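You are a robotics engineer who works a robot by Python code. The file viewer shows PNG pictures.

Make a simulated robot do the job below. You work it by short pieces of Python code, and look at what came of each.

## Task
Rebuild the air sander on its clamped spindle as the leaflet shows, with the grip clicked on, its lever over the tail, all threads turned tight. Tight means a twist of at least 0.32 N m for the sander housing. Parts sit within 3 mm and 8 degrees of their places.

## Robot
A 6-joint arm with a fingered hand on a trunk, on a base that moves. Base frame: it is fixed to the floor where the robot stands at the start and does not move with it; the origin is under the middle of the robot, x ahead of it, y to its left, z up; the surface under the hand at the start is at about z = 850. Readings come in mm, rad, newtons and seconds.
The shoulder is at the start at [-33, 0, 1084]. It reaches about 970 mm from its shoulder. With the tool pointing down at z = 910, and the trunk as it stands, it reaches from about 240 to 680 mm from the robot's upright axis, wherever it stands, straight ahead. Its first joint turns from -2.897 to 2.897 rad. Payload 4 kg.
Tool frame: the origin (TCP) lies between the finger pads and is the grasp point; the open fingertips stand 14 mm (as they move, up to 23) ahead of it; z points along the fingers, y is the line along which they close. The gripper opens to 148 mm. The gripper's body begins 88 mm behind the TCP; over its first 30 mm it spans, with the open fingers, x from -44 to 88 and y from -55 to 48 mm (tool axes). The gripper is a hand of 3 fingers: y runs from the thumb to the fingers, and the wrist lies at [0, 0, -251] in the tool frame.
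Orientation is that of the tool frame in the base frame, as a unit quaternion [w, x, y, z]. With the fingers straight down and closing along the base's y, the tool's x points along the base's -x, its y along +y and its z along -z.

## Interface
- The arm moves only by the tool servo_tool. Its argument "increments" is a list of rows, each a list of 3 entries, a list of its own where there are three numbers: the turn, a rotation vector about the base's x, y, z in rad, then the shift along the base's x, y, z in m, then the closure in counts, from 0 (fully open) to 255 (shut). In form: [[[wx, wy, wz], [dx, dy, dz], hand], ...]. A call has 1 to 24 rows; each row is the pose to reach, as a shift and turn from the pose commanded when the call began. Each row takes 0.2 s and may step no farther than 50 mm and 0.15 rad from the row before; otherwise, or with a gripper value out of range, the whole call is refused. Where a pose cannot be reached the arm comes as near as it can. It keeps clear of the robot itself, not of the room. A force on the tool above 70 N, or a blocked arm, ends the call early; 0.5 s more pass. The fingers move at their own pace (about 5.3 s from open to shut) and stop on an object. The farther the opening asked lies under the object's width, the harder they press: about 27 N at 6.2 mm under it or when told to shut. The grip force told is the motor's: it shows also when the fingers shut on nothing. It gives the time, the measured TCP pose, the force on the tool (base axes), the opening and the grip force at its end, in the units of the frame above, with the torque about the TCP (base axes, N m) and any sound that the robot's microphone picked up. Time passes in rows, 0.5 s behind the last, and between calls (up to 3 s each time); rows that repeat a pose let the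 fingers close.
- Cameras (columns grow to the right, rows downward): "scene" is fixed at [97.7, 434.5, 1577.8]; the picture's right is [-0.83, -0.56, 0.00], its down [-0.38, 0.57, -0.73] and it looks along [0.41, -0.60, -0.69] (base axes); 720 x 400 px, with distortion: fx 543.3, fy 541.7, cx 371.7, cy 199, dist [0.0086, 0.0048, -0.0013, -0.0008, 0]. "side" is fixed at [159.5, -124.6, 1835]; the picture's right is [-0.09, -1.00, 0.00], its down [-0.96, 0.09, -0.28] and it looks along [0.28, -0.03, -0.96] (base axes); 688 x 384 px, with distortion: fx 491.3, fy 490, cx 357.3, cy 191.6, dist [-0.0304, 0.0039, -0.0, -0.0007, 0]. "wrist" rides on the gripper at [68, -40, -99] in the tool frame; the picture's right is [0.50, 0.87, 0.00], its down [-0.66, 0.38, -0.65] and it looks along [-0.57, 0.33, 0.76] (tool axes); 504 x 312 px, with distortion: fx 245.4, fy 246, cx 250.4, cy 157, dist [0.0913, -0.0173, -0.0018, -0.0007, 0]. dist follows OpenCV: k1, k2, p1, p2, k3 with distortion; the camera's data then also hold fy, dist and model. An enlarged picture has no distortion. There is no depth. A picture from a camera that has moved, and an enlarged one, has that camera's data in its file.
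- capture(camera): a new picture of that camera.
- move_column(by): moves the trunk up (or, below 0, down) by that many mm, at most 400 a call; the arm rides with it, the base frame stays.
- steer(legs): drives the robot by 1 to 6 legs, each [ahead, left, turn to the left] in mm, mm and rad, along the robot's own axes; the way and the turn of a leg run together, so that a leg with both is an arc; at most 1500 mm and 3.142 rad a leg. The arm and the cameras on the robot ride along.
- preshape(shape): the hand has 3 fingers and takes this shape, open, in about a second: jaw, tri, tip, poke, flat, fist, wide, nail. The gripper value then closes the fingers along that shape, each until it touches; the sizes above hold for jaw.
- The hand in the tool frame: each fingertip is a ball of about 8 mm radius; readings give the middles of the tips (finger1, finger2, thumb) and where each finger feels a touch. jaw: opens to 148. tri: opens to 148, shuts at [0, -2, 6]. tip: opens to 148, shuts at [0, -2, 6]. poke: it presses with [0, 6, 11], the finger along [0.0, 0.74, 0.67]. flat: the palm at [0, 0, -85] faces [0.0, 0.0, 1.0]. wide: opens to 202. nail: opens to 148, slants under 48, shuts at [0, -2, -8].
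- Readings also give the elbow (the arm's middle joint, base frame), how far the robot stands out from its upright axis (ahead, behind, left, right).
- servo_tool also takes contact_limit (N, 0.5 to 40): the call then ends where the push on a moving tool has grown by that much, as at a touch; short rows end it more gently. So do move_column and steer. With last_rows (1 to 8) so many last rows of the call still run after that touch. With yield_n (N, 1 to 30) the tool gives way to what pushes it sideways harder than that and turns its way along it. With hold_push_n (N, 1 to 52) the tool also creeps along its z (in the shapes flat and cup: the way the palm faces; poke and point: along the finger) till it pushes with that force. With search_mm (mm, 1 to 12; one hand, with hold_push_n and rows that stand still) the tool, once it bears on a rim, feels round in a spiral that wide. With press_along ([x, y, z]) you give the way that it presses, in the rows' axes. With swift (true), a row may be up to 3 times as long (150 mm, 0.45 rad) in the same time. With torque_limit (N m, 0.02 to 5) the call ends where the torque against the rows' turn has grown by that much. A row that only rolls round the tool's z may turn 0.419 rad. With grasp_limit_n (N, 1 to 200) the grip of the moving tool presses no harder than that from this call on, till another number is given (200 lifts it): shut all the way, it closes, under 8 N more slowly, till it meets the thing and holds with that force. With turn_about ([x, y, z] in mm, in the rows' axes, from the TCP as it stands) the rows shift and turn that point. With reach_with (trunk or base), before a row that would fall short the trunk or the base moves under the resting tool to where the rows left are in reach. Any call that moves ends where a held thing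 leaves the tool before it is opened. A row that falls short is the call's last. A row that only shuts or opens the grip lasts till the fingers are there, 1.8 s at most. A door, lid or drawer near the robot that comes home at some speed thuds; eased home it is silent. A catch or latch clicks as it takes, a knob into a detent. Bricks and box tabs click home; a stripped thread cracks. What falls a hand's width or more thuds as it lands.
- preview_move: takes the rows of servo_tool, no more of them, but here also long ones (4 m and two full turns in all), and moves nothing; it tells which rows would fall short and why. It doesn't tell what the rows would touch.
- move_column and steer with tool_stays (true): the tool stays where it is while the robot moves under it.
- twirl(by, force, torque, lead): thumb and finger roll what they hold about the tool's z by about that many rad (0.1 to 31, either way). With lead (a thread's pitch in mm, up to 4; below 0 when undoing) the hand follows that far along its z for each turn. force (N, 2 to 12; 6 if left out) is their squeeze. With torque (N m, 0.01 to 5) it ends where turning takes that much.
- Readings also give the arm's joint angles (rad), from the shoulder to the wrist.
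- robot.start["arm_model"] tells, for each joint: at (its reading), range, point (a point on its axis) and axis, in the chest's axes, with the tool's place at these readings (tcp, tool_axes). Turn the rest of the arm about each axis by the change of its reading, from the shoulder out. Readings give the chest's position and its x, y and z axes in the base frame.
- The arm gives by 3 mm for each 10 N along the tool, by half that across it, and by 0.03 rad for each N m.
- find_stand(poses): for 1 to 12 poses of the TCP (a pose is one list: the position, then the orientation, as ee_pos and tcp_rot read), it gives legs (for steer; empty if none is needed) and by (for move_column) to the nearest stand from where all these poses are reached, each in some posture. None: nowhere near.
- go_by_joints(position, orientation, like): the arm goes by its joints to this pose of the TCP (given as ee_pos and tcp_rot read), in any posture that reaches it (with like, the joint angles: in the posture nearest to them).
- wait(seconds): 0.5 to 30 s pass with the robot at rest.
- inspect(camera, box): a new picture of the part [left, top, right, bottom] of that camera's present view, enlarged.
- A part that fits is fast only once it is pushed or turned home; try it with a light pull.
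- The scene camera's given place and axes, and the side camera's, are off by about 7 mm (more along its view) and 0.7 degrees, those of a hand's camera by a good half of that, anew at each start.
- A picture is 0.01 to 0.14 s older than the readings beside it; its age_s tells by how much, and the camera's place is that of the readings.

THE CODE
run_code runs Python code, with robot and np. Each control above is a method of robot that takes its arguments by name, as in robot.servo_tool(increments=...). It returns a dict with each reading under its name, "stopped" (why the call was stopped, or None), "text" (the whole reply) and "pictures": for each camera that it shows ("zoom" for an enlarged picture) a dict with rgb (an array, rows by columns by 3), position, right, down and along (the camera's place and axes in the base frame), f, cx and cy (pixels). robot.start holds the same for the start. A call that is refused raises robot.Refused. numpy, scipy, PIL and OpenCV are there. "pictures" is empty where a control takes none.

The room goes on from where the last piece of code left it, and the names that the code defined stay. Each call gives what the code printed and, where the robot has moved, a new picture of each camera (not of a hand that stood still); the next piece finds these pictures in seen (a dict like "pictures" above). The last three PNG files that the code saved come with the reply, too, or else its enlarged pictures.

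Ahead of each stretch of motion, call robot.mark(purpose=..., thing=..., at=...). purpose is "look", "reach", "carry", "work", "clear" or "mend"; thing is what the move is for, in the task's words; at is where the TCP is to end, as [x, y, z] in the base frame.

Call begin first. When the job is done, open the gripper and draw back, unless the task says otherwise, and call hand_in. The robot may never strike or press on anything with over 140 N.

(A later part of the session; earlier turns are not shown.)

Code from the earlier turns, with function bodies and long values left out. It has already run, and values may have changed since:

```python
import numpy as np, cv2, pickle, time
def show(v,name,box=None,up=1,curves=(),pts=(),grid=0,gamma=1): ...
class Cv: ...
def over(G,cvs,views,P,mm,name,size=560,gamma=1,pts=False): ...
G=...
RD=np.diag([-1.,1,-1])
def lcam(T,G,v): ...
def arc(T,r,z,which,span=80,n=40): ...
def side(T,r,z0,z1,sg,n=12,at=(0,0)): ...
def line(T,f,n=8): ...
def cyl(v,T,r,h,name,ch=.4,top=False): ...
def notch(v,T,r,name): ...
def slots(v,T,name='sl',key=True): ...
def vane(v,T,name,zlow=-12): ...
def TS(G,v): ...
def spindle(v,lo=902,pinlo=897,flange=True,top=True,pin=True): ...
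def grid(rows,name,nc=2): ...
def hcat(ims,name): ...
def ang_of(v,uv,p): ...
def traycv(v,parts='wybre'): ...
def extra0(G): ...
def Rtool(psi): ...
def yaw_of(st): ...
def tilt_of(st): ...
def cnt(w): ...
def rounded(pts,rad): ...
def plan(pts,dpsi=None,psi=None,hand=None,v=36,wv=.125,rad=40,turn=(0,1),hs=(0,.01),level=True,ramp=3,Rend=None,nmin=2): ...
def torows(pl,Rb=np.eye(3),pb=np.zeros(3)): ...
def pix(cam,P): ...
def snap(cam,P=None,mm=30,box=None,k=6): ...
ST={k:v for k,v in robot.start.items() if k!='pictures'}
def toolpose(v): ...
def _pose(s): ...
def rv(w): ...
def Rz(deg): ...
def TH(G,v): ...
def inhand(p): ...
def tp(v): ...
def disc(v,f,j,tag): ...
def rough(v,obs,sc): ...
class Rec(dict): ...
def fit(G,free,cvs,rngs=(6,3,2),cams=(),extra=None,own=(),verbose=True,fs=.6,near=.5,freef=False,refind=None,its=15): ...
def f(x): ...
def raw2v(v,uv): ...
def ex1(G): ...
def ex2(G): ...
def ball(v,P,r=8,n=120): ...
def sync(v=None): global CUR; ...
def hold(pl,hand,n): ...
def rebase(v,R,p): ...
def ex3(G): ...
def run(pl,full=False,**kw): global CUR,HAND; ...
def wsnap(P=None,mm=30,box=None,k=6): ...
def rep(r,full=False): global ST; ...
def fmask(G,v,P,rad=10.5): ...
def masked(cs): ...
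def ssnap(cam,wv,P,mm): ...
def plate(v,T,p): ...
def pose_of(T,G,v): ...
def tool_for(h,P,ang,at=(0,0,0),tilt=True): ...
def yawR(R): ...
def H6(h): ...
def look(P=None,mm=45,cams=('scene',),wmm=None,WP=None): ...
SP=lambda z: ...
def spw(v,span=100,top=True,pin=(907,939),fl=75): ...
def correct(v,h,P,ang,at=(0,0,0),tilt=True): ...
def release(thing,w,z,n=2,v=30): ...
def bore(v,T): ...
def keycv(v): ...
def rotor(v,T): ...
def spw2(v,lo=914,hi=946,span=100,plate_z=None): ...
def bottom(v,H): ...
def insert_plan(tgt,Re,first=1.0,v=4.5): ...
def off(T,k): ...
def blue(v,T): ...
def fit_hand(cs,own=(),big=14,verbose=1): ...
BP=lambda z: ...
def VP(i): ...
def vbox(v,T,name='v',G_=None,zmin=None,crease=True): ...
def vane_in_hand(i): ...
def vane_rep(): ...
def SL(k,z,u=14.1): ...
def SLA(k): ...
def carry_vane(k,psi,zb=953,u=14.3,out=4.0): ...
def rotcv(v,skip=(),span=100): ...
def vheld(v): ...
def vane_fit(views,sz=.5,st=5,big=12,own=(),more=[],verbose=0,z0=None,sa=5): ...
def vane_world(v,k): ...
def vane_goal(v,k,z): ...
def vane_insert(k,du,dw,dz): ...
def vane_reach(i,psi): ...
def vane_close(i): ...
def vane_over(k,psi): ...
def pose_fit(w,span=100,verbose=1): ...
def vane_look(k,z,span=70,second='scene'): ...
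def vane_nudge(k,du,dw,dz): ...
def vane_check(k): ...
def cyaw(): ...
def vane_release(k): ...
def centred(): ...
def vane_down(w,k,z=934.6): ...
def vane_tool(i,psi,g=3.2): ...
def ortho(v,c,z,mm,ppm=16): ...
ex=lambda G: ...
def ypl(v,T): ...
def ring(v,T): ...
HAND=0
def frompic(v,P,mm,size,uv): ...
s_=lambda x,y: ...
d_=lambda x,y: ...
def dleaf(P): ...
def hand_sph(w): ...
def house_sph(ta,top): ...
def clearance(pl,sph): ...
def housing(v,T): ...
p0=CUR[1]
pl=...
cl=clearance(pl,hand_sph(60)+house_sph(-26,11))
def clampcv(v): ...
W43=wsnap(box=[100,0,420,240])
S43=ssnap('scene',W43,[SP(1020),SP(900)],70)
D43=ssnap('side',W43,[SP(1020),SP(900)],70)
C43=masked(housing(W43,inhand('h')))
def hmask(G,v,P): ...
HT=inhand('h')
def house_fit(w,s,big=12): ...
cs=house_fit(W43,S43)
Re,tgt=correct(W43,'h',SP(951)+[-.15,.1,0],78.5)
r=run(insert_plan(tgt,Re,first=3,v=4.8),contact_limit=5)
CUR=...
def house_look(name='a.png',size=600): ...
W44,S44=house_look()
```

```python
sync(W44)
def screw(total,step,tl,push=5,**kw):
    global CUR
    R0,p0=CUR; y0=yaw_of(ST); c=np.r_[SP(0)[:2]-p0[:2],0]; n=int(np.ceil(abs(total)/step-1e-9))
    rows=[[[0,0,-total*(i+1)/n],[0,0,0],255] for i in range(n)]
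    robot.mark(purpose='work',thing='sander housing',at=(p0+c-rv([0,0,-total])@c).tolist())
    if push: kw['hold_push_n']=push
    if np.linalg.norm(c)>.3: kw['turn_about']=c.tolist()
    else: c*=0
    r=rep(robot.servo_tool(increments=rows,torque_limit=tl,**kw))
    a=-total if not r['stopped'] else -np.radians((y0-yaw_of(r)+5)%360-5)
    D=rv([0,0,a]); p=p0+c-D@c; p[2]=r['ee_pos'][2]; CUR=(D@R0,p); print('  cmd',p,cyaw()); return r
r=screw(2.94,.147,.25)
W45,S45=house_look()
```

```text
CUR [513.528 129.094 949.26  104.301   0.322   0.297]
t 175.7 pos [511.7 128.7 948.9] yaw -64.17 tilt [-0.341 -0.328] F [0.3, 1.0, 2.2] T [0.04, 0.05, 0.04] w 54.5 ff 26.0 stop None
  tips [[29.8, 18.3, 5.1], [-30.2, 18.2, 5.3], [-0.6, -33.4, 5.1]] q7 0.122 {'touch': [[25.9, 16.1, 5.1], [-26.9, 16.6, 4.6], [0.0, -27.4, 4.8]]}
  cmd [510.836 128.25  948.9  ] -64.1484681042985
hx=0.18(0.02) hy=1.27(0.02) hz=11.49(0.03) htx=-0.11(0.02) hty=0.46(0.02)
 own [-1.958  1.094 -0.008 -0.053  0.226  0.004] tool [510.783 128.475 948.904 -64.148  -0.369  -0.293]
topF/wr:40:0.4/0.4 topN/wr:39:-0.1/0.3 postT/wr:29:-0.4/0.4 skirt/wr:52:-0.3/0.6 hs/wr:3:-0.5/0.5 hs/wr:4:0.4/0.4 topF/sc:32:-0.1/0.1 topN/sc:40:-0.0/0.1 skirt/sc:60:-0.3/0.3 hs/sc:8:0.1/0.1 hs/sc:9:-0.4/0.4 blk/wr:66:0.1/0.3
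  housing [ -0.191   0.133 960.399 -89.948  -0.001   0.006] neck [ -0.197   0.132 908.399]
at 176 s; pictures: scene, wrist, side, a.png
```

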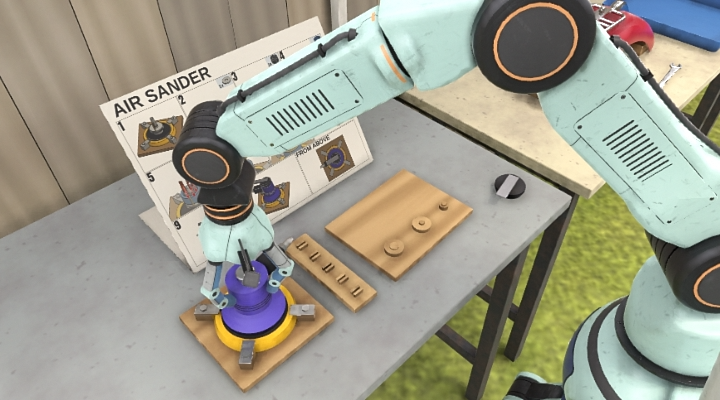

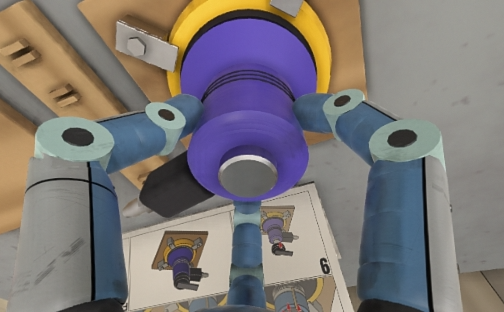

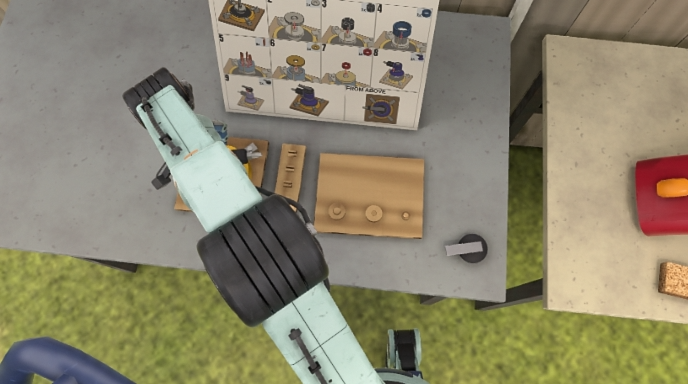

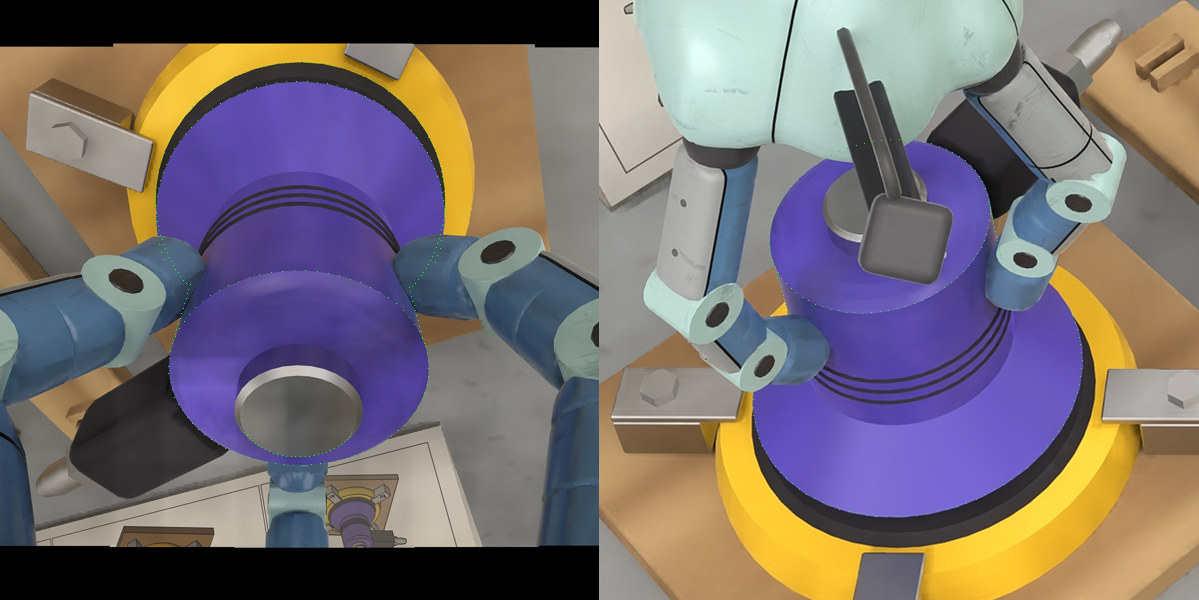

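```python
r=screw(2.78,.147,.25)
W46,S46=house_look()
```

```text
t 180.0 pos [513.8 128.4 947.6] yaw 136.31 tilt [0.192 0.17 ] F [-0.8, 0.2, 3.3] T [0.0, -0.05, 0.07] w 54.4 ff 25.8 stop None
  tips [[29.8, 18.3, 5.1], [-30.2, 18.2, 5.3], [-0.6, -33.4, 5.1]] q7 2.896 {'touch': [[26.5, 14.8, 4.7], [-25.4, 15.7, 4.3], [0.0, -28.9, 5.3]]}
  cmd [513.161 129.791 947.6  ] -223.43073515066732
hx=-0.00(0.02) hy=1.01(0.02) hz=11.61(0.03) htx=-0.01(0.02) hty=0.34(0.02)
 own [ 1.381 -2.817 -0.011 -0.247 -0.209  0.067] tool [512.914 129.582 947.667 136.57    0.193   0.262]
topF/wr:40:0.4/0.4 topN/wr:40:-0.1/0.3 postT/wr:30:-0.4/0.4 skirt/wr:53:-0.5/0.6 hs/wr:3:-0.5/0.5 hs/wr:4:0.4/0.4 topF/sc:26:-0.1/0.1 topN/sc:30:0.1/0.1 skirt/sc:47:-0.5/0.5 hs/sc:1:2.7/2.7 hs/sc:4:-0.2/0.2 blk/wr:68:0.2/0.3
  housing [  0.131  -0.002 959.275 110.77   -0.033   0.002] neck [  0.129  -0.032 907.275]
at 180 s; pictures: scene, wrist, side, a.png
```

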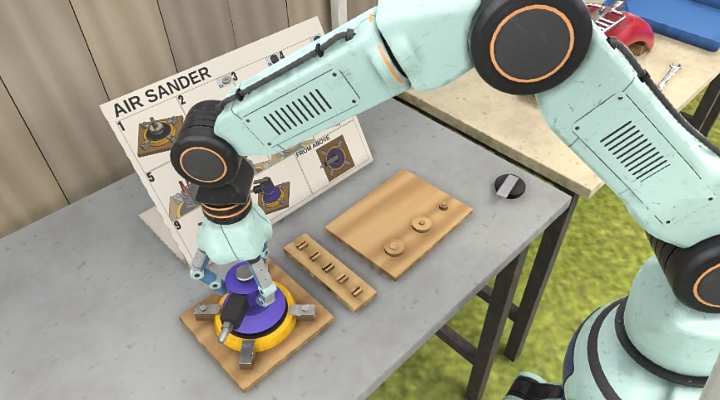

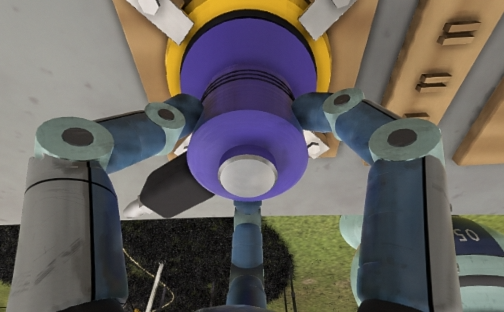

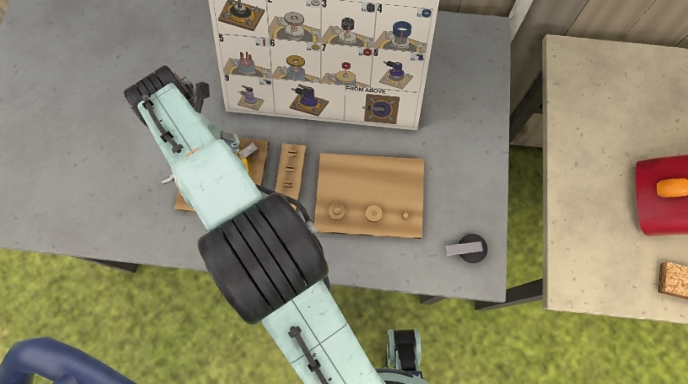

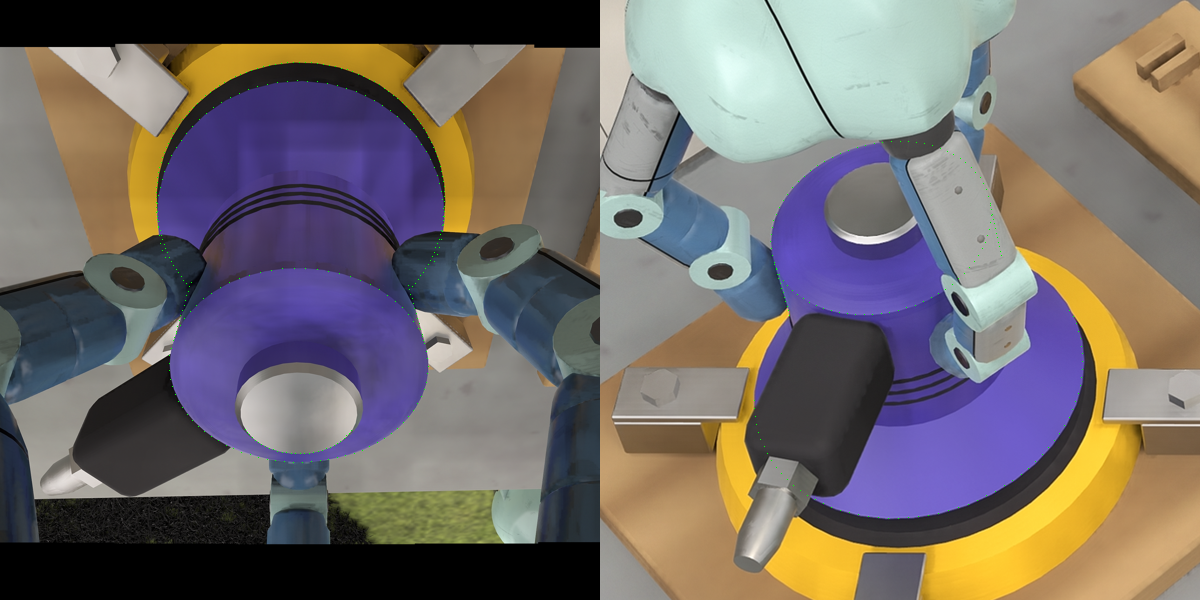

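```python
import inspect as _I
from PIL import Image
for c in ('scene','side','wrist'):
    p=robot.capture(camera=c)['pictures'][c]; im=Image.fromarray(np.array(p['rgb'],np.uint8)); im.resize((im.width*2,im.height*2),Image.LANCZOS).save(f'cur_{c}.png')
```

```text
at 180 s; pictures: cur_scene.png, cur_side.png, cur_wrist.png
```

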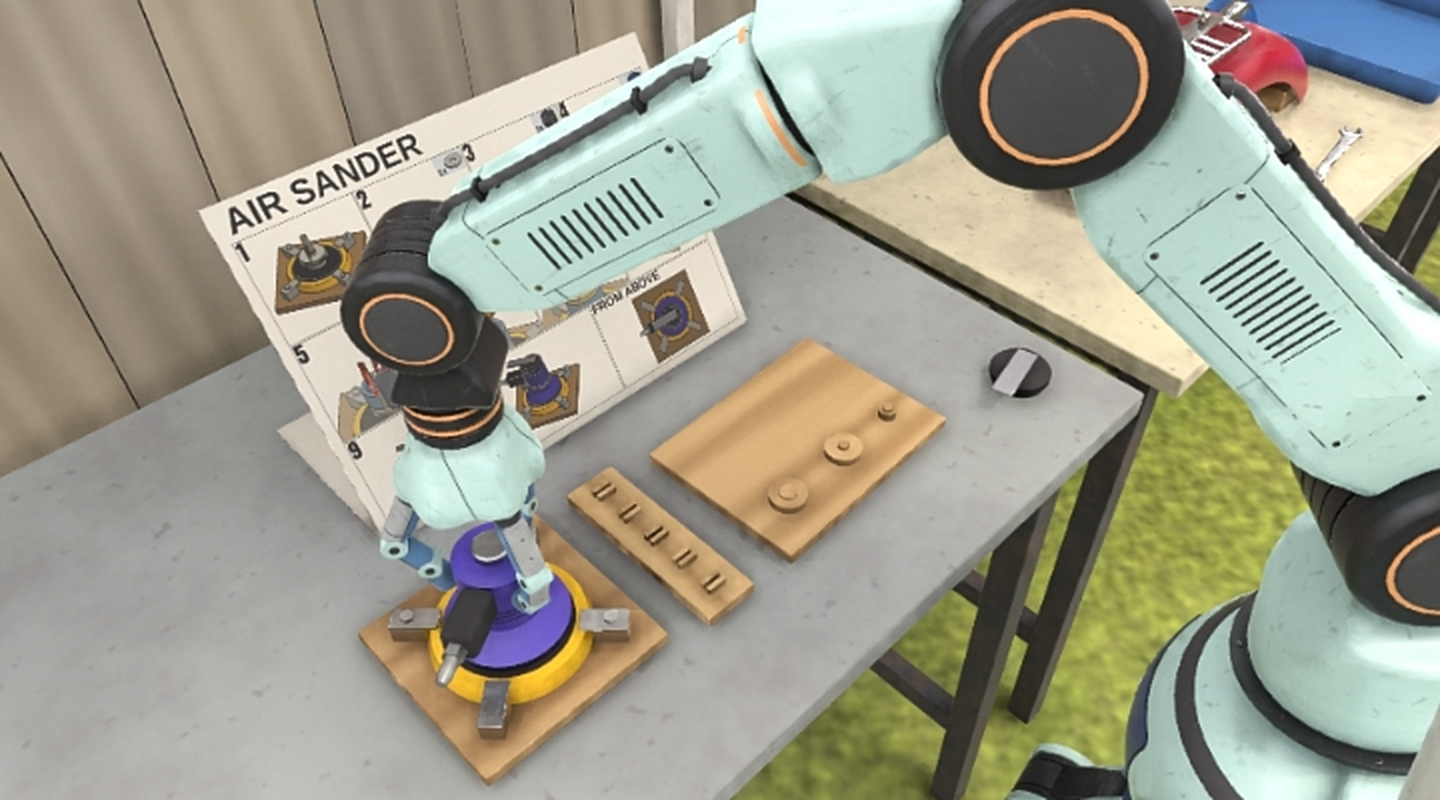

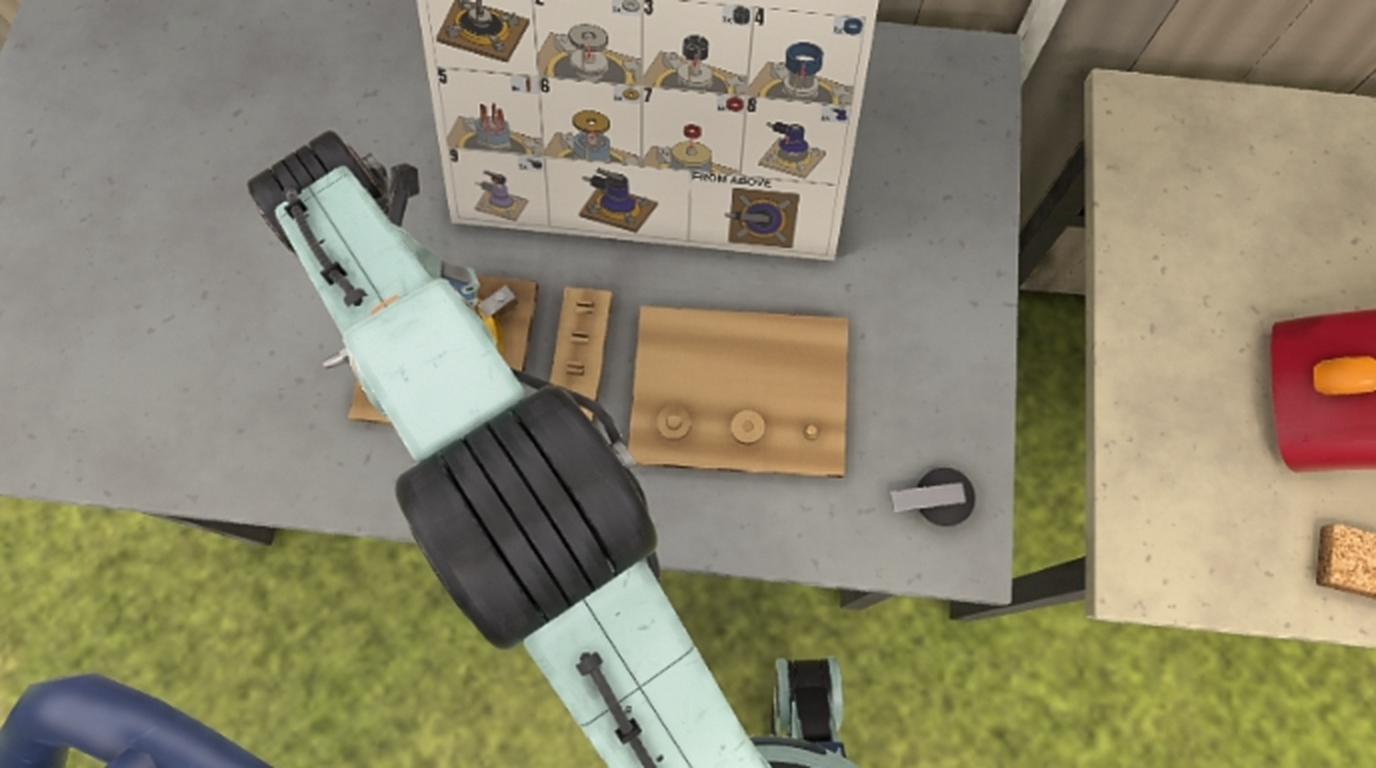

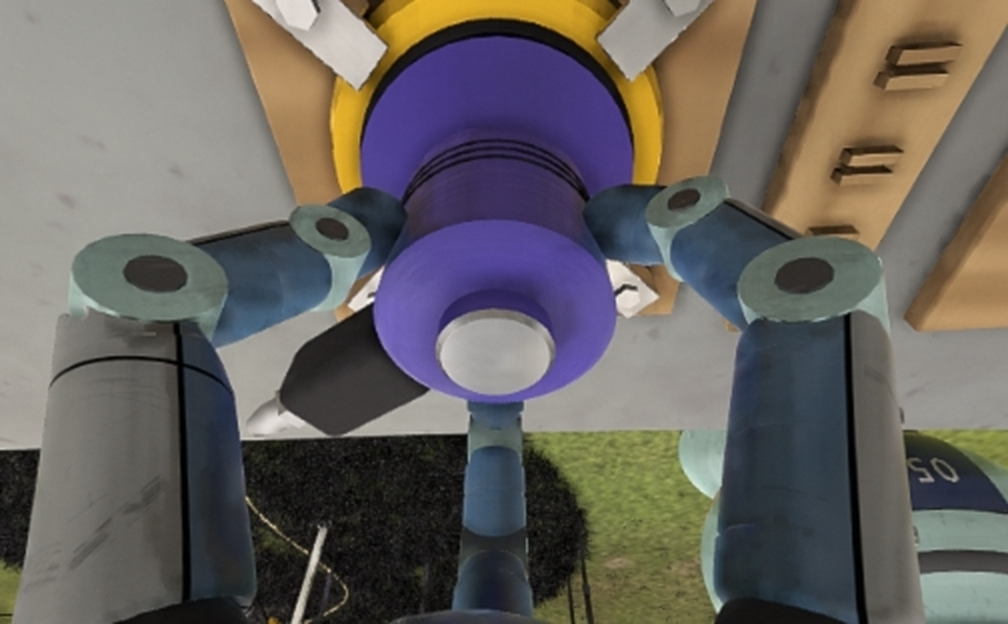

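```python
def regrip(psi,top,w=76):
    global CUR,HAND
    R0,p0=CUR; d=np.radians(psi-cyaw()); h=int(round(cnt(w)))
    up=np.r_[SP(0)[:2],top+21]-p0; end=np.r_[SP(0)[:2],top-11]
    robot.mark(purpose='reach',thing='sander housing',at=end.tolist())
    rows=[[[0,0,0],[0,0,0],h]]
    for f,a in ((.25,0),(.7,.02),(1,.12)): rows.append([[0,0,a],(up*f/1000).tolist(),h])
    rest=d-.12; n=2
    while True:
        k=np.arange(n); sp=np.minimum(1,np.minimum((k+1.3)/2,(n-k-.3)/2))
        if sp.sum()*.40>=rest: break
        n+=1
    for a in .12+np.cumsum(sp)/sp.sum()*rest: rows.append([[0,0,float(a)],(up/1000).tolist(),h])
    print(len(rows),'rows')
    r=rep(robot.servo_tool(increments=rows)); HAND=h
    assert not r['stopped']
    CUR=(rv([0,0,d])@R0,p0+up); print(CUR[1],cyaw()); return end
print(CUR[0][:,2],cyaw())
end=regrip(33,959.3)
```

```text
[-0.007  0.002 -1.   ] -223.43073515066732
17 rows
t 185.4 pos [512.5 127.9 979.1] yaw 33.24 tilt [ 0.285 -0.154] F [-0.3, -0.6, -0.3] T [-0.02, 0.01, 0.02] w 76.5 ff 0.0 stop None
  tips [[39.7, 23.2, 5.9], [-39.7, 23.2, 4.9], [0.0, -46.2, 6.3]] q7 -1.59 {}
[512.14  128.808 980.3  ] 33.0
at 185 s; pictures: scene, wrist, side
```

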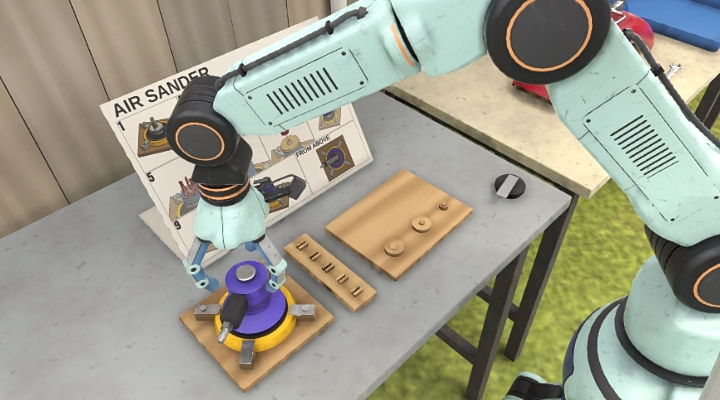

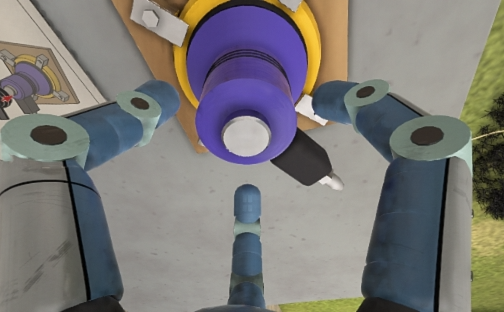

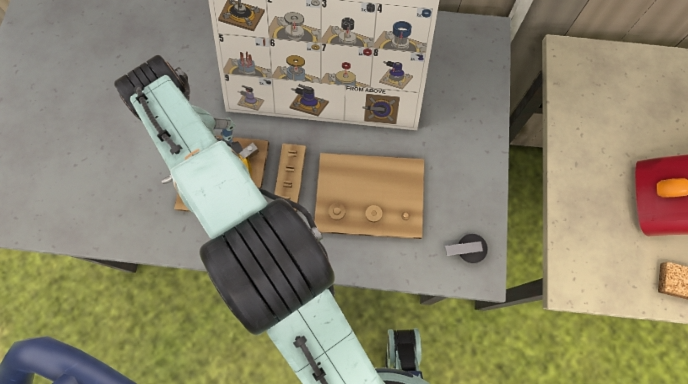

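```python
def house_free(top,name='a.png',size=600):
    Rt=CUR[0]@RD; q=Rt.T@(SP(top)-CUR[1]); zz=Rt.T@[0,0,1.]
    G.update(hx=q[0],hy=q[1],hz=q[2],ha=0,htx=0,hty=0)
    return house_look(name,size)
w,s=house_free(959.3)
```

```text
hx=0.22(0.02) hy=-0.01(0.02) hz=-19.27(0.04) htx=-0.26(0.02) hty=0.41(0.02)
 own [-1.748  1.374 -0.009 -0.25  -0.163 -1.566] tool [511.89  128.645 978.734  33.      0.285  -0.131]
topF/wr:40:0.3/0.3 topN/wr:40:0.1/0.2 postT/wr:30:-0.3/0.3 skirt/wr:60:-0.4/0.6 hs/wr:12:0.4/0.5 hs/wr:12:-0.2/0.3 topF/sc:40:-0.1/0.1 topN/sc:34:0.0/0.1 skirt/sc:49:-0.2/0.2 hs/sc:6:0.3/0.3 hs/sc:12:-0.6/0.6 blk/wr:56:0.1/0.3
  housing [ -0.016   0.04  959.466  33.     -0.152   0.072] neck [ -0.082  -0.098 907.466]
at 185 s; pictures: a.png
```

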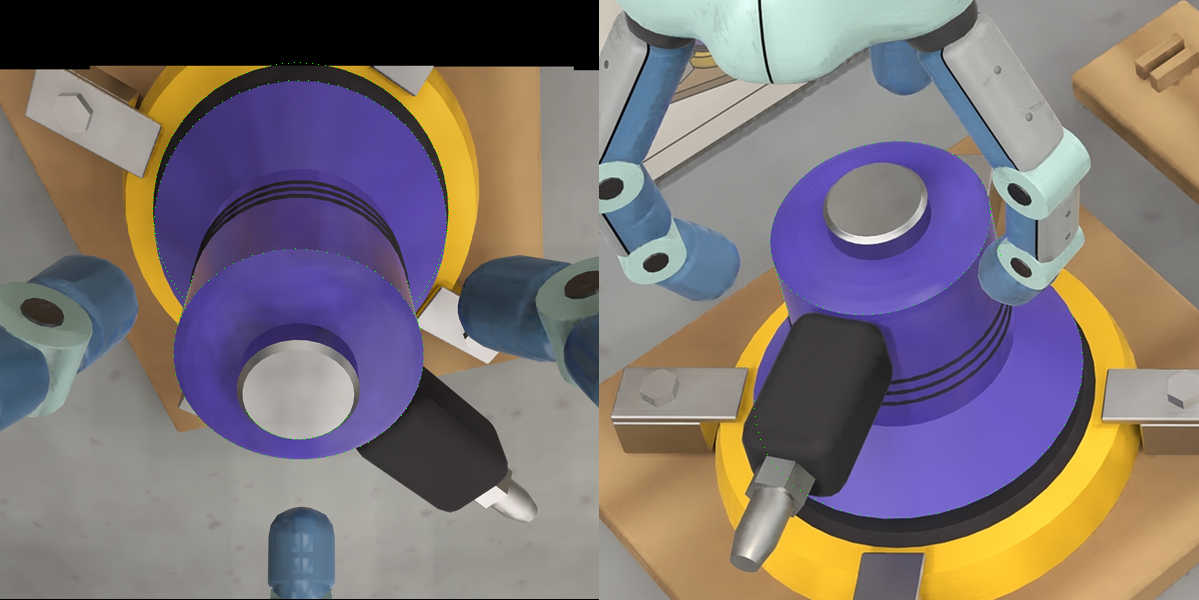

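```python
CUR=(CUR[0],CUR[1]+w.own[3:])
end=SP(948.4); robot.mark(purpose='reach',thing='sander housing',at=end.tolist())
pl=plan([end],v=14,ramp=2,hand=cnt(70),hs=(.3,1))
r=run(hold(pl,255,2),grasp_limit_n=26)
```

```text
t 187.8 pos [512.5 128.3 948.2] yaw 32.88 tilt [ 0.285 -0.155] F [0.8, -1.0, -0.2] T [0.03, 0.02, -0.06] w 55.7 ff 26.6 stop None
  tips [[29.3, 17.8, 4.6], [-30.1, 17.4, 4.3], [0.1, -33.6, 5.5]] q7 -1.581 {'mean force': [0.16, -0.88, 0.23], 'touch': [[26.4, 15.3, 4.8], [-26.4, 15.1, 5.0], [-0.3, -28.8, 4.6]]}
  cmd [512.14  128.808 948.4  ] 33.00 read-cmd [ 0.36  -0.508 -0.2  ]
at 188 s; pictures: scene, wrist, side
```

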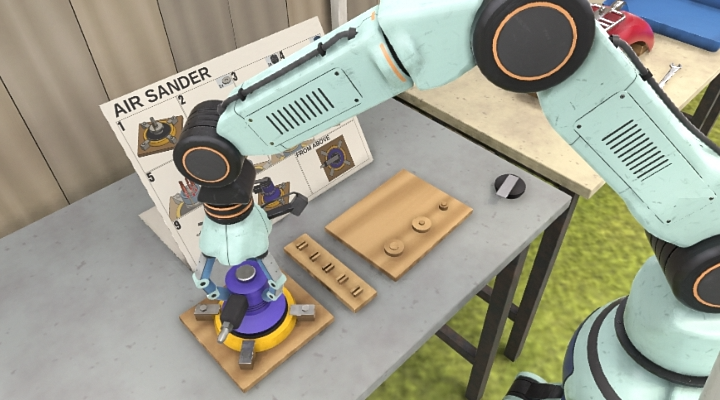

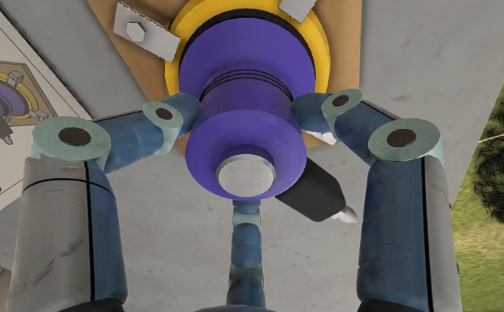

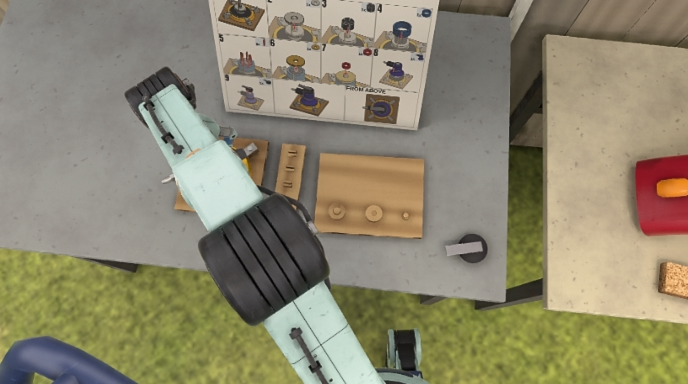

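```python
TAIL=110.8-33   # tail's angle in the hand
r=screw(2.2,.13,.2,push=4)
if not r['stopped']: r=screw(2.24,.14,.2,push=4)
print(r['text'])
G.update(hx=0,hy=0,hz=11.1,ha=TAIL,htx=0,hty=0); w,s=house_look()
```

```text
t 191.6 pos [512.  129.  947.2] yaw -92.76 tilt [-0.245 -0.075] F [-0.7, 0.1, 2.9] T [0.0, 0.03, 0.06] w 55.7 ff 26.0 stop None
  tips [[29.6, 17.5, 5.4], [-30.1, 17.4, 4.3], [0.1, -33.6, 5.5]] q7 0.621 {'touch': [[25.1, 14.9, 5.0], [-25.9, 15.5, 5.1], [0.1, -28.4, 5.6]]}
  cmd [512.14  128.808 947.2  ] -93.05071492878113
t 195.3 pos [512.4 128.  946.5] yaw 138.67 tilt [0.04  0.107] F [0.3, -0.2, 3.7] T [0.01, 0.03, 0.09] w 55.5 ff 26.3 stop None
  tips [[29.6, 17.5, 5.4], [-30.1, 17.4, 4.3], [0.1, -33.6, 5.5]] q7 2.857 {'touch': [[25.8, 13.9, 4.6], [-26.5, 15.1, 4.7], [-0.4, -30.1, 5.0]]}
  cmd [512.14  128.808 946.5  ] -221.39326103808548
time: 195.3
ee_pos: [512.4, 128.0, 946.5]
tcp_rot: [0.0, 0.936, -0.353, -0.001]
force: [0.3, -0.2, 3.7]
wrist_torque: [0.01, 0.03, 0.09]
grip_width: 55.5
finger_force: 26.3
shape: jaw
fingertips: [[29.6, 17.5, 5.4], [-30.1, 17.4, 4.3], [0.1, -33.6, 5.5]]
touch: [[25.8, 13.9, 4.6], [-26.5, 15.1, 4.7], [-0.4, -30.1, 5.0]]
joint angles: [-0.52, 0.553, 0.0, 1.429, -0.091, 1.018, 2.857]
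elbow: [246.6, -37.9, 1346.0]
joints allow a turn about the tool's z of: [0.0, -5.76]
trunk travel left (down, up): [-236.0, 80.0]
robot x, y, heading: [34.0, -152.3, 0.0]
stands out: [586.0, 299.0, 361.0, 260.0]
chest position: [-28.3, -151.6, 1089.5]
chest axes: [[0.9867, 0.0, -0.1626], [0.0, 1.0, 0.0001], [0.1626, -0.0001, 0.9867]]
hx=0.13(0.02) hy=0.00(0.02) hz=11.91(0.03) htx=0.02(0.02) hty=0.25(0.02)
 own [ 2.256  1.141  0.006  0.094  0.001 -0.095] tool [512.233 128.809 946.405 138.607   0.129   0.065]
topF/wr:40:0.4/0.4 topN/wr:40:-0.1/0.3 postT/wr:30:-0.4/0.4 skirt/wr:52:-0.4/0.6 hs/wr:3:-0.1/0.1 hs/wr:4:0.4/0.4 topF/sc:24:-0.1/0.1 topN/sc:29:0.3/0.3 skirt/sc:60:-0.5/0.5 hs/sc:1:-2.6/2.6 hs/sc:4:-0.3/0.3 blk/wr:68:0.2/0.3
  housing [   0.008    0.057  958.32  -143.593   -0.051   -0.112] neck [  0.11    0.012 906.32 ]
at 195 s; pictures: scene, wrist, side, a.png
```

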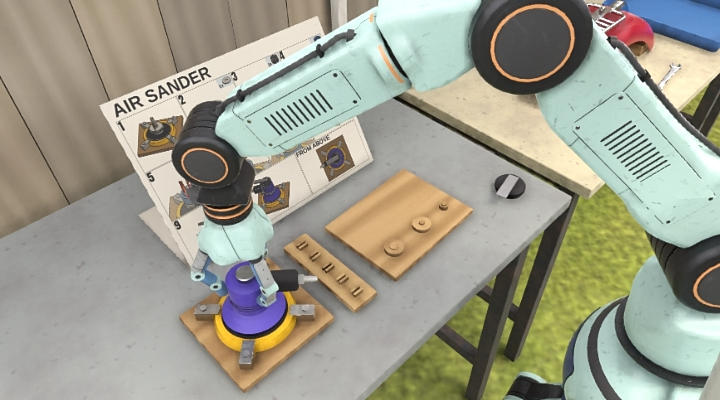

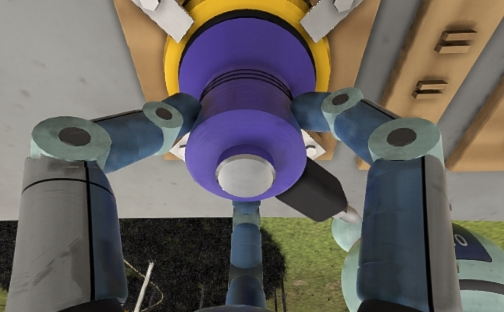

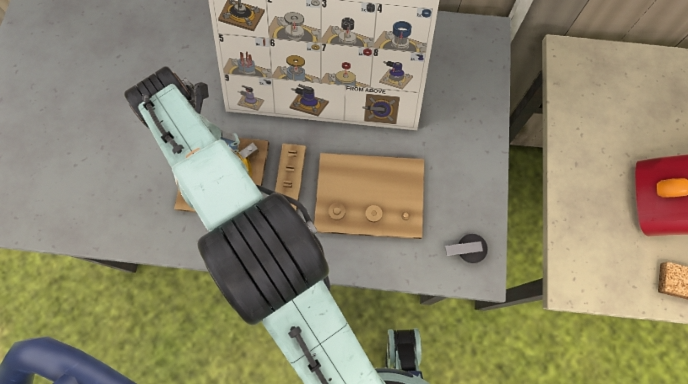

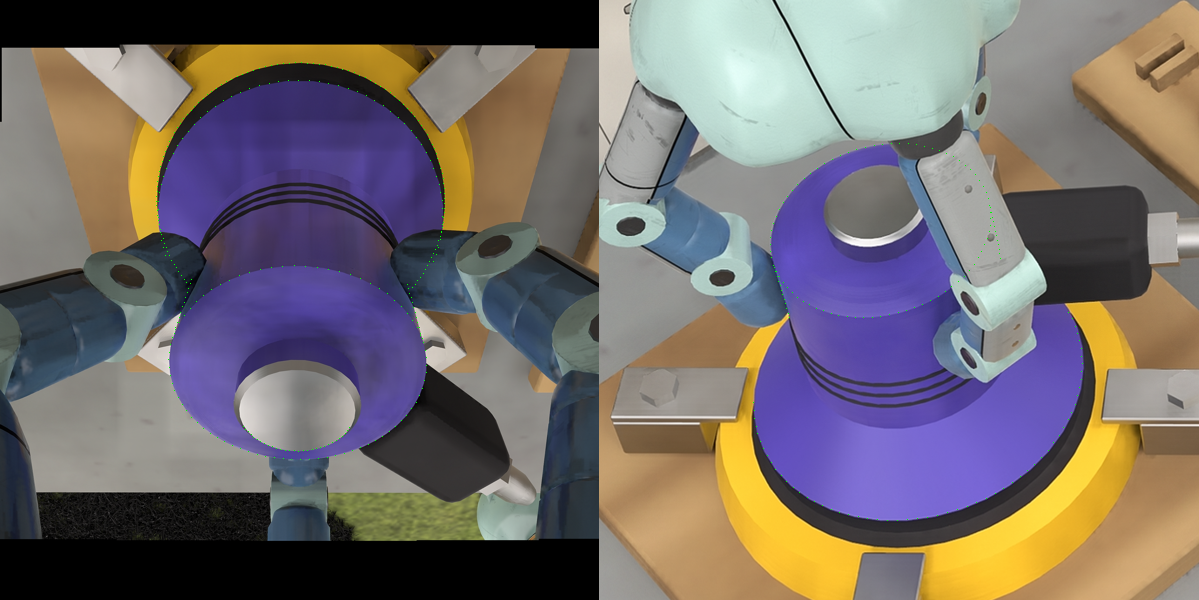

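```python
def regrip2(psi,top,w=76):
    global CUR,HAND
    R0,p0=CUR; d=np.radians(psi-cyaw()); h=int(round(cnt(w)))
    up=SP(top+20)-p0; end=SP(top-11); dn=end-p0
    robot.mark(purpose='reach',thing='sander housing',at=end.tolist())
    rows=[[[0,0,0],[0,0,0],h]]
    for f,a in ((.25,0),(.7,.02),(1,.12)): rows.append([[0,0,a],(up*f/1000).tolist(),h])
    rest=d-.12-.03; n=2
    while True:
        k=np.arange(n); sp=np.minimum(1,np.minimum((k+1.3)/2,(n-k-.3)/2))
        if sp.sum()*.40>=rest: break
        n+=1
    for a in .12+np.cumsum(sp)/sp.sum()*rest: rows.append([[0,0,float(a)],(up/1000).tolist(),h])
    for f,hh in ((.15,w),(.55,w),(.9,72),(1,70)): rows.append([[0,0,float(d)],((up+(dn-up)*f)/1000).tolist(),int(round(cnt(hh)))])
    rows+=[[rows[-1][0],rows[-1][1],255]]*2
    print(len(rows),'rows')
    r=rep(robot.servo_tool(increments=rows,grasp_limit_n=26)); HAND=255
    assert not r['stopped']
    CUR=(rv([0,0,d])@R0,end); print(CUR[1],cyaw()); return r
CUR=(CUR[0],SP(946.4-1.1))   # the commanded pose lies about 1.1 mm under the pressed one
r=regrip2(18,958.4)
TAIL=216.4-18
```

```text
22 rows
t 201.7 pos [511.9 127.9 947. ] yaw 17.83 tilt [ 0.244 -0.078] F [0.9, -0.5, 0.6] T [0.04, 0.0, -0.03] w 55.3 ff 25.8 stop None
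  tips [[29.0, 16.9, 5.0], [-29.9, 18.2, 5.0], [0.1, -33.6, 5.5]] q7 -1.316 {'mean force': [-0.34, -0.42, 0.29], 'touch': [[25.0, 15.2, 4.5], [-25.2, 14.7, 4.6], [0.7, -29.5, 4.8]]}
[512.14  128.808 947.4  ] 18.0
at 202 s; pictures: scene, wrist, side
```

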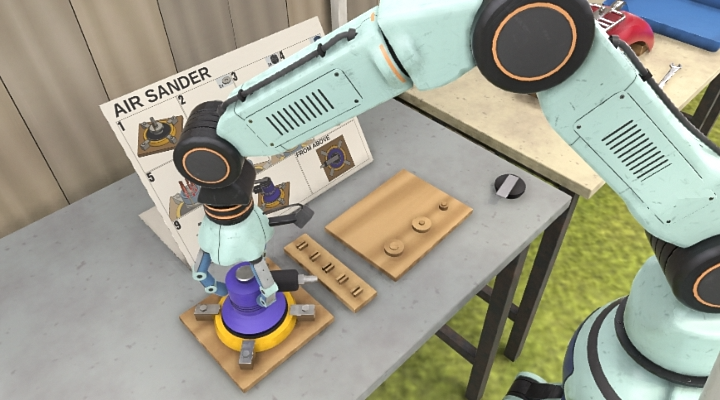

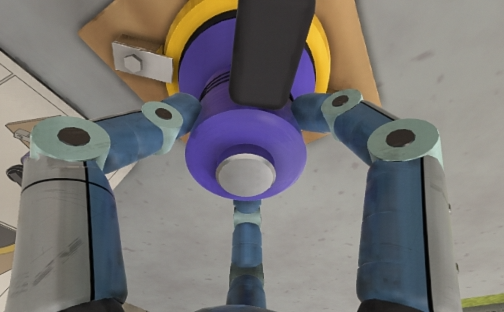

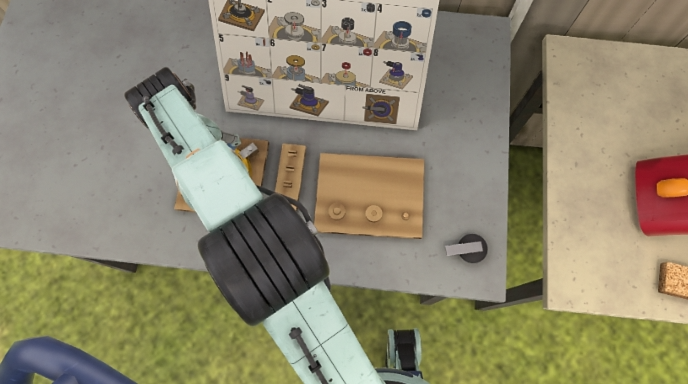

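```python
r=screw(1.9,.13,.2,push=4)
if not r['stopped']: r=screw(.95,.055,.2,push=4)
print(r['text'],'\ntail',(yaw_of(r)+TAIL)%360)
```

```text
t 205.1 pos [512.1 128.2 946. ] yaw -90.65 tilt [-0.002 -0.324] F [0.1, 0.3, 4.7] T [0.01, 0.06, 0.05] w 55.4 ff 26.1 stop None
  tips [[30.0, 16.7, 4.6], [-28.5, 17.8, 4.5], [0.1, -33.6, 5.5]] q7 0.579 {'touch': [[25.5, 15.7, 5.4], [-25.1, 15.0, 4.7], [-0.8, -30.2, 5.2]]}
  cmd [512.14  128.808 946.   ] -90.86198107485643
t 209.2 pos [512.9 128.2 945.8] yaw -145.56 tilt [ 0.143 -0.076] F [0.3, -0.2, 5.5] T [-0.01, 0.01, 0.09] w 55.4 ff 25.9 stop None
  tips [[30.0, 16.7, 4.6], [-29.2, 17.4, 5.1], [0.1, -33.6, 5.5]] q7 1.536 {'touch': [[25.5, 14.5, 4.8], [-24.2, 15.1, 5.1], [0.5, -30.5, 5.4]]}
  cmd [512.14  128.808 945.8  ] -145.29297161228462
time: 209.2
ee_pos: [512.9, 128.2, 945.8]
tcp_rot: [-0.001, 0.955, 0.296, 0.001]
force: [0.3, -0.2, 5.5]
wrist_torque: [-0.01, 0.01, 0.09]
grip_width: 55.4
finger_force: 25.9
shape: jaw
fingertips: [[30.0, 16.7, 4.6], [-29.2, 17.4, 5.1], [0.1, -33.6, 5.5]]
touch: [[25.5, 14.5, 4.8], [-24.2, 15.1, 5.1], [0.5, -30.5, 5.4]]
joint angles: [-0.522, 0.553, 0.0, 1.433, -0.096, 1.014, 1.536]
elbow: [242.4, -37.5, 1347.0]
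joints allow a turn about the tool's z of: [1.396, -4.538]
trunk travel left (down, up): [-236.0, 80.0]
robot x, y, heading: [34.0, -152.3, 0.0]
stands out: [550.0, 299.0, 380.0, 260.0]
chest position: [-28.4, -151.7, 1089.5]
chest axes: [[0.9867, 0.0, -0.1624], [0.0, 1.0, 0.0001], [0.1624, -0.0001, 0.9867]] 
tail 52.84130421301404
at 209 s; pictures: scene, wrist, side
```

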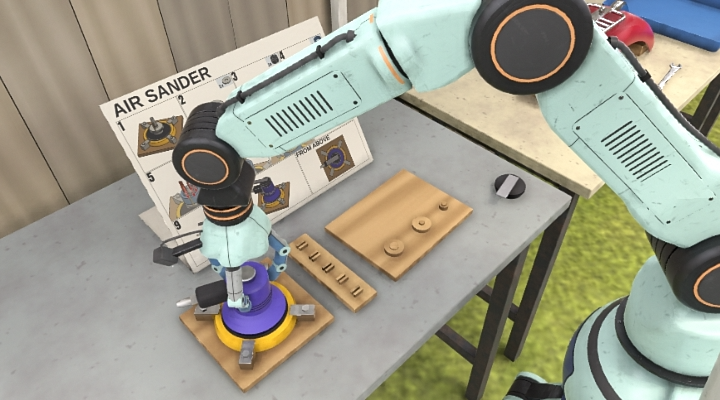

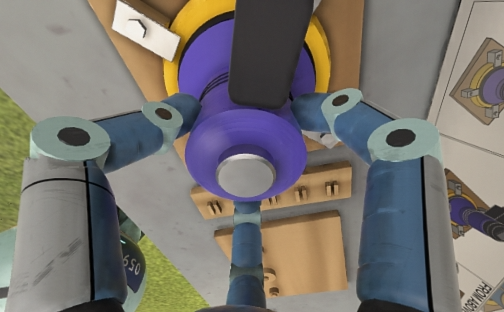

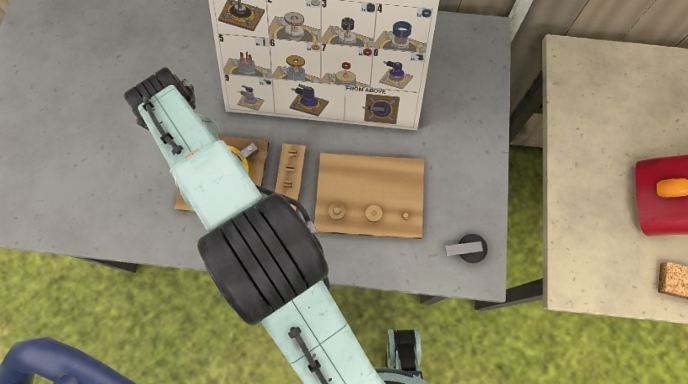

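```python
r=screw(1.33,.112,.2,push=4)
print('tail',(yaw_of(r)+TAIL)%360)
G.update(hx=0,hy=0,hz=11.5,ha=TAIL,htx=0,hty=0); w,s=house_look()
```

```text
t 212.0 pos [512.9 128.  945.7] yaw 138.27 tilt [ 0.214 -0.082] F [1.0, 0.0, 3.1] T [-0.01, 0.02, 0.08] w 55.4 ff 25.9 stop None
  tips [[30.0, 16.7, 4.6], [-29.2, 17.4, 5.1], [0.1, -33.6, 5.5]] q7 2.866 {'touch': [[26.5, 14.7, 5.1], [-25.4, 15.0, 5.2], [0.2, -30.0, 4.5]]}
  cmd [512.14  128.808 945.7  ] -221.49635836468406
tail 336.67083030967774
hx=-0.05(0.02) hy=-0.12(0.02) hz=11.86(0.03) htx=0.12(0.02) hty=0.07(0.03)
 own [ 1.974 -1.161  0.002  0.011 -0.025 -0.308] tool [512.151 128.783 945.392 138.504   0.113  -0.067]
topF/wr:40:0.5/0.5 topN/wr:39:-0.1/0.3 postT/wr:30:-0.5/0.5 skirt/wr:36:-0.6/0.7 hs/wr:3:-0.2/0.2 hs/wr:4:0.1/0.1 topF/sc:26:-0.2/0.2 topN/sc:29:0.1/0.1 skirt/sc:60:-0.6/0.6 hs/sc:2:-0.8/0.8 hs/sc:4:0.0/0.0 blk/wr:42:0.2/0.4
  housing [  0.118   0.011 957.254 -23.096  -0.02   -0.039] neck [  0.153  -0.008 905.254]
at 212 s; pictures: scene, wrist, side, a.png
```

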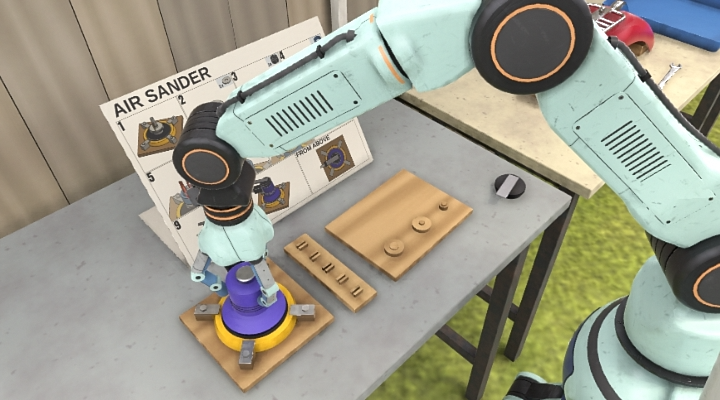

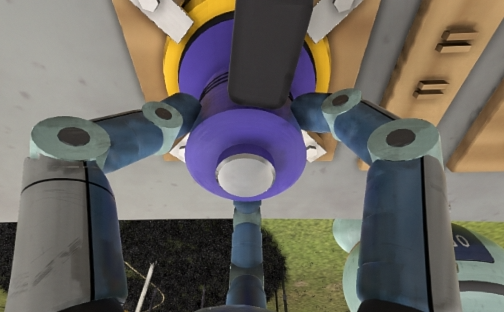

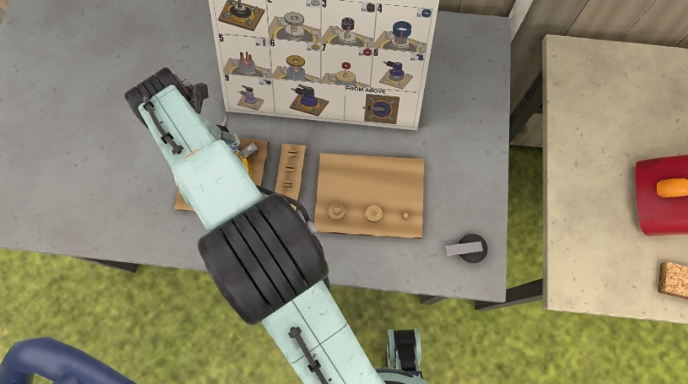

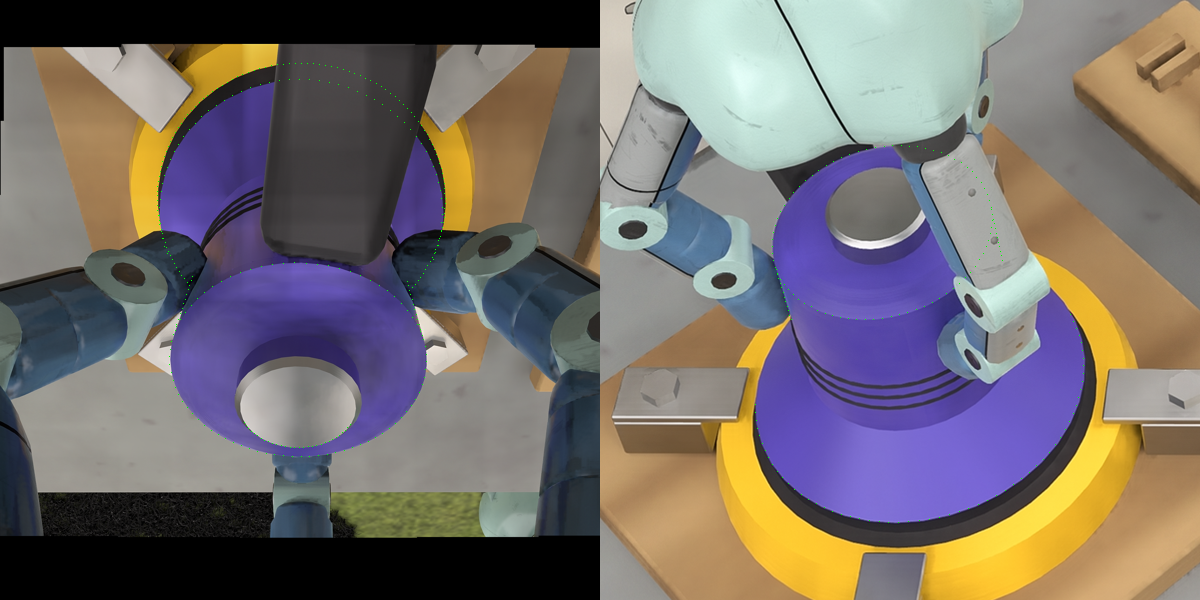

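```python
src=_I.getsource(regrip2).replace("*.40>=","*.41>=").replace("rows+=[[rows[-1][0],rows[-1][1],255]]*2","rows+=[[rows[-1][0],rows[-1][1],255]]*min(2,24-len(rows))")
exec(src)
CUR=(CUR[0],SP(945.4-1.1))
r=regrip2(106,957.3)
TAIL=336.9-106
```

```text
24 rows
t 218.8 pos [512.6 128.3 945.8] yaw 105.94 tilt [0.069 0.092] F [0.1, -0.1, 0.5] T [0.0, 0.02, 0.0] w 54.9 ff 26.0 stop None
  tips [[30.0, 16.7, 4.6], [-28.7, 16.9, 5.0], [0.1, -33.6, 5.5]] q7 -2.857 {'touch': [[26.4, 15.1, 7.1], [-24.8, 14.9, 5.2], [-0.7, -30.1, 4.8]]}
[512.14  128.808 946.3  ] 105.99999999999994
at 219 s; pictures: scene, wrist, side
```

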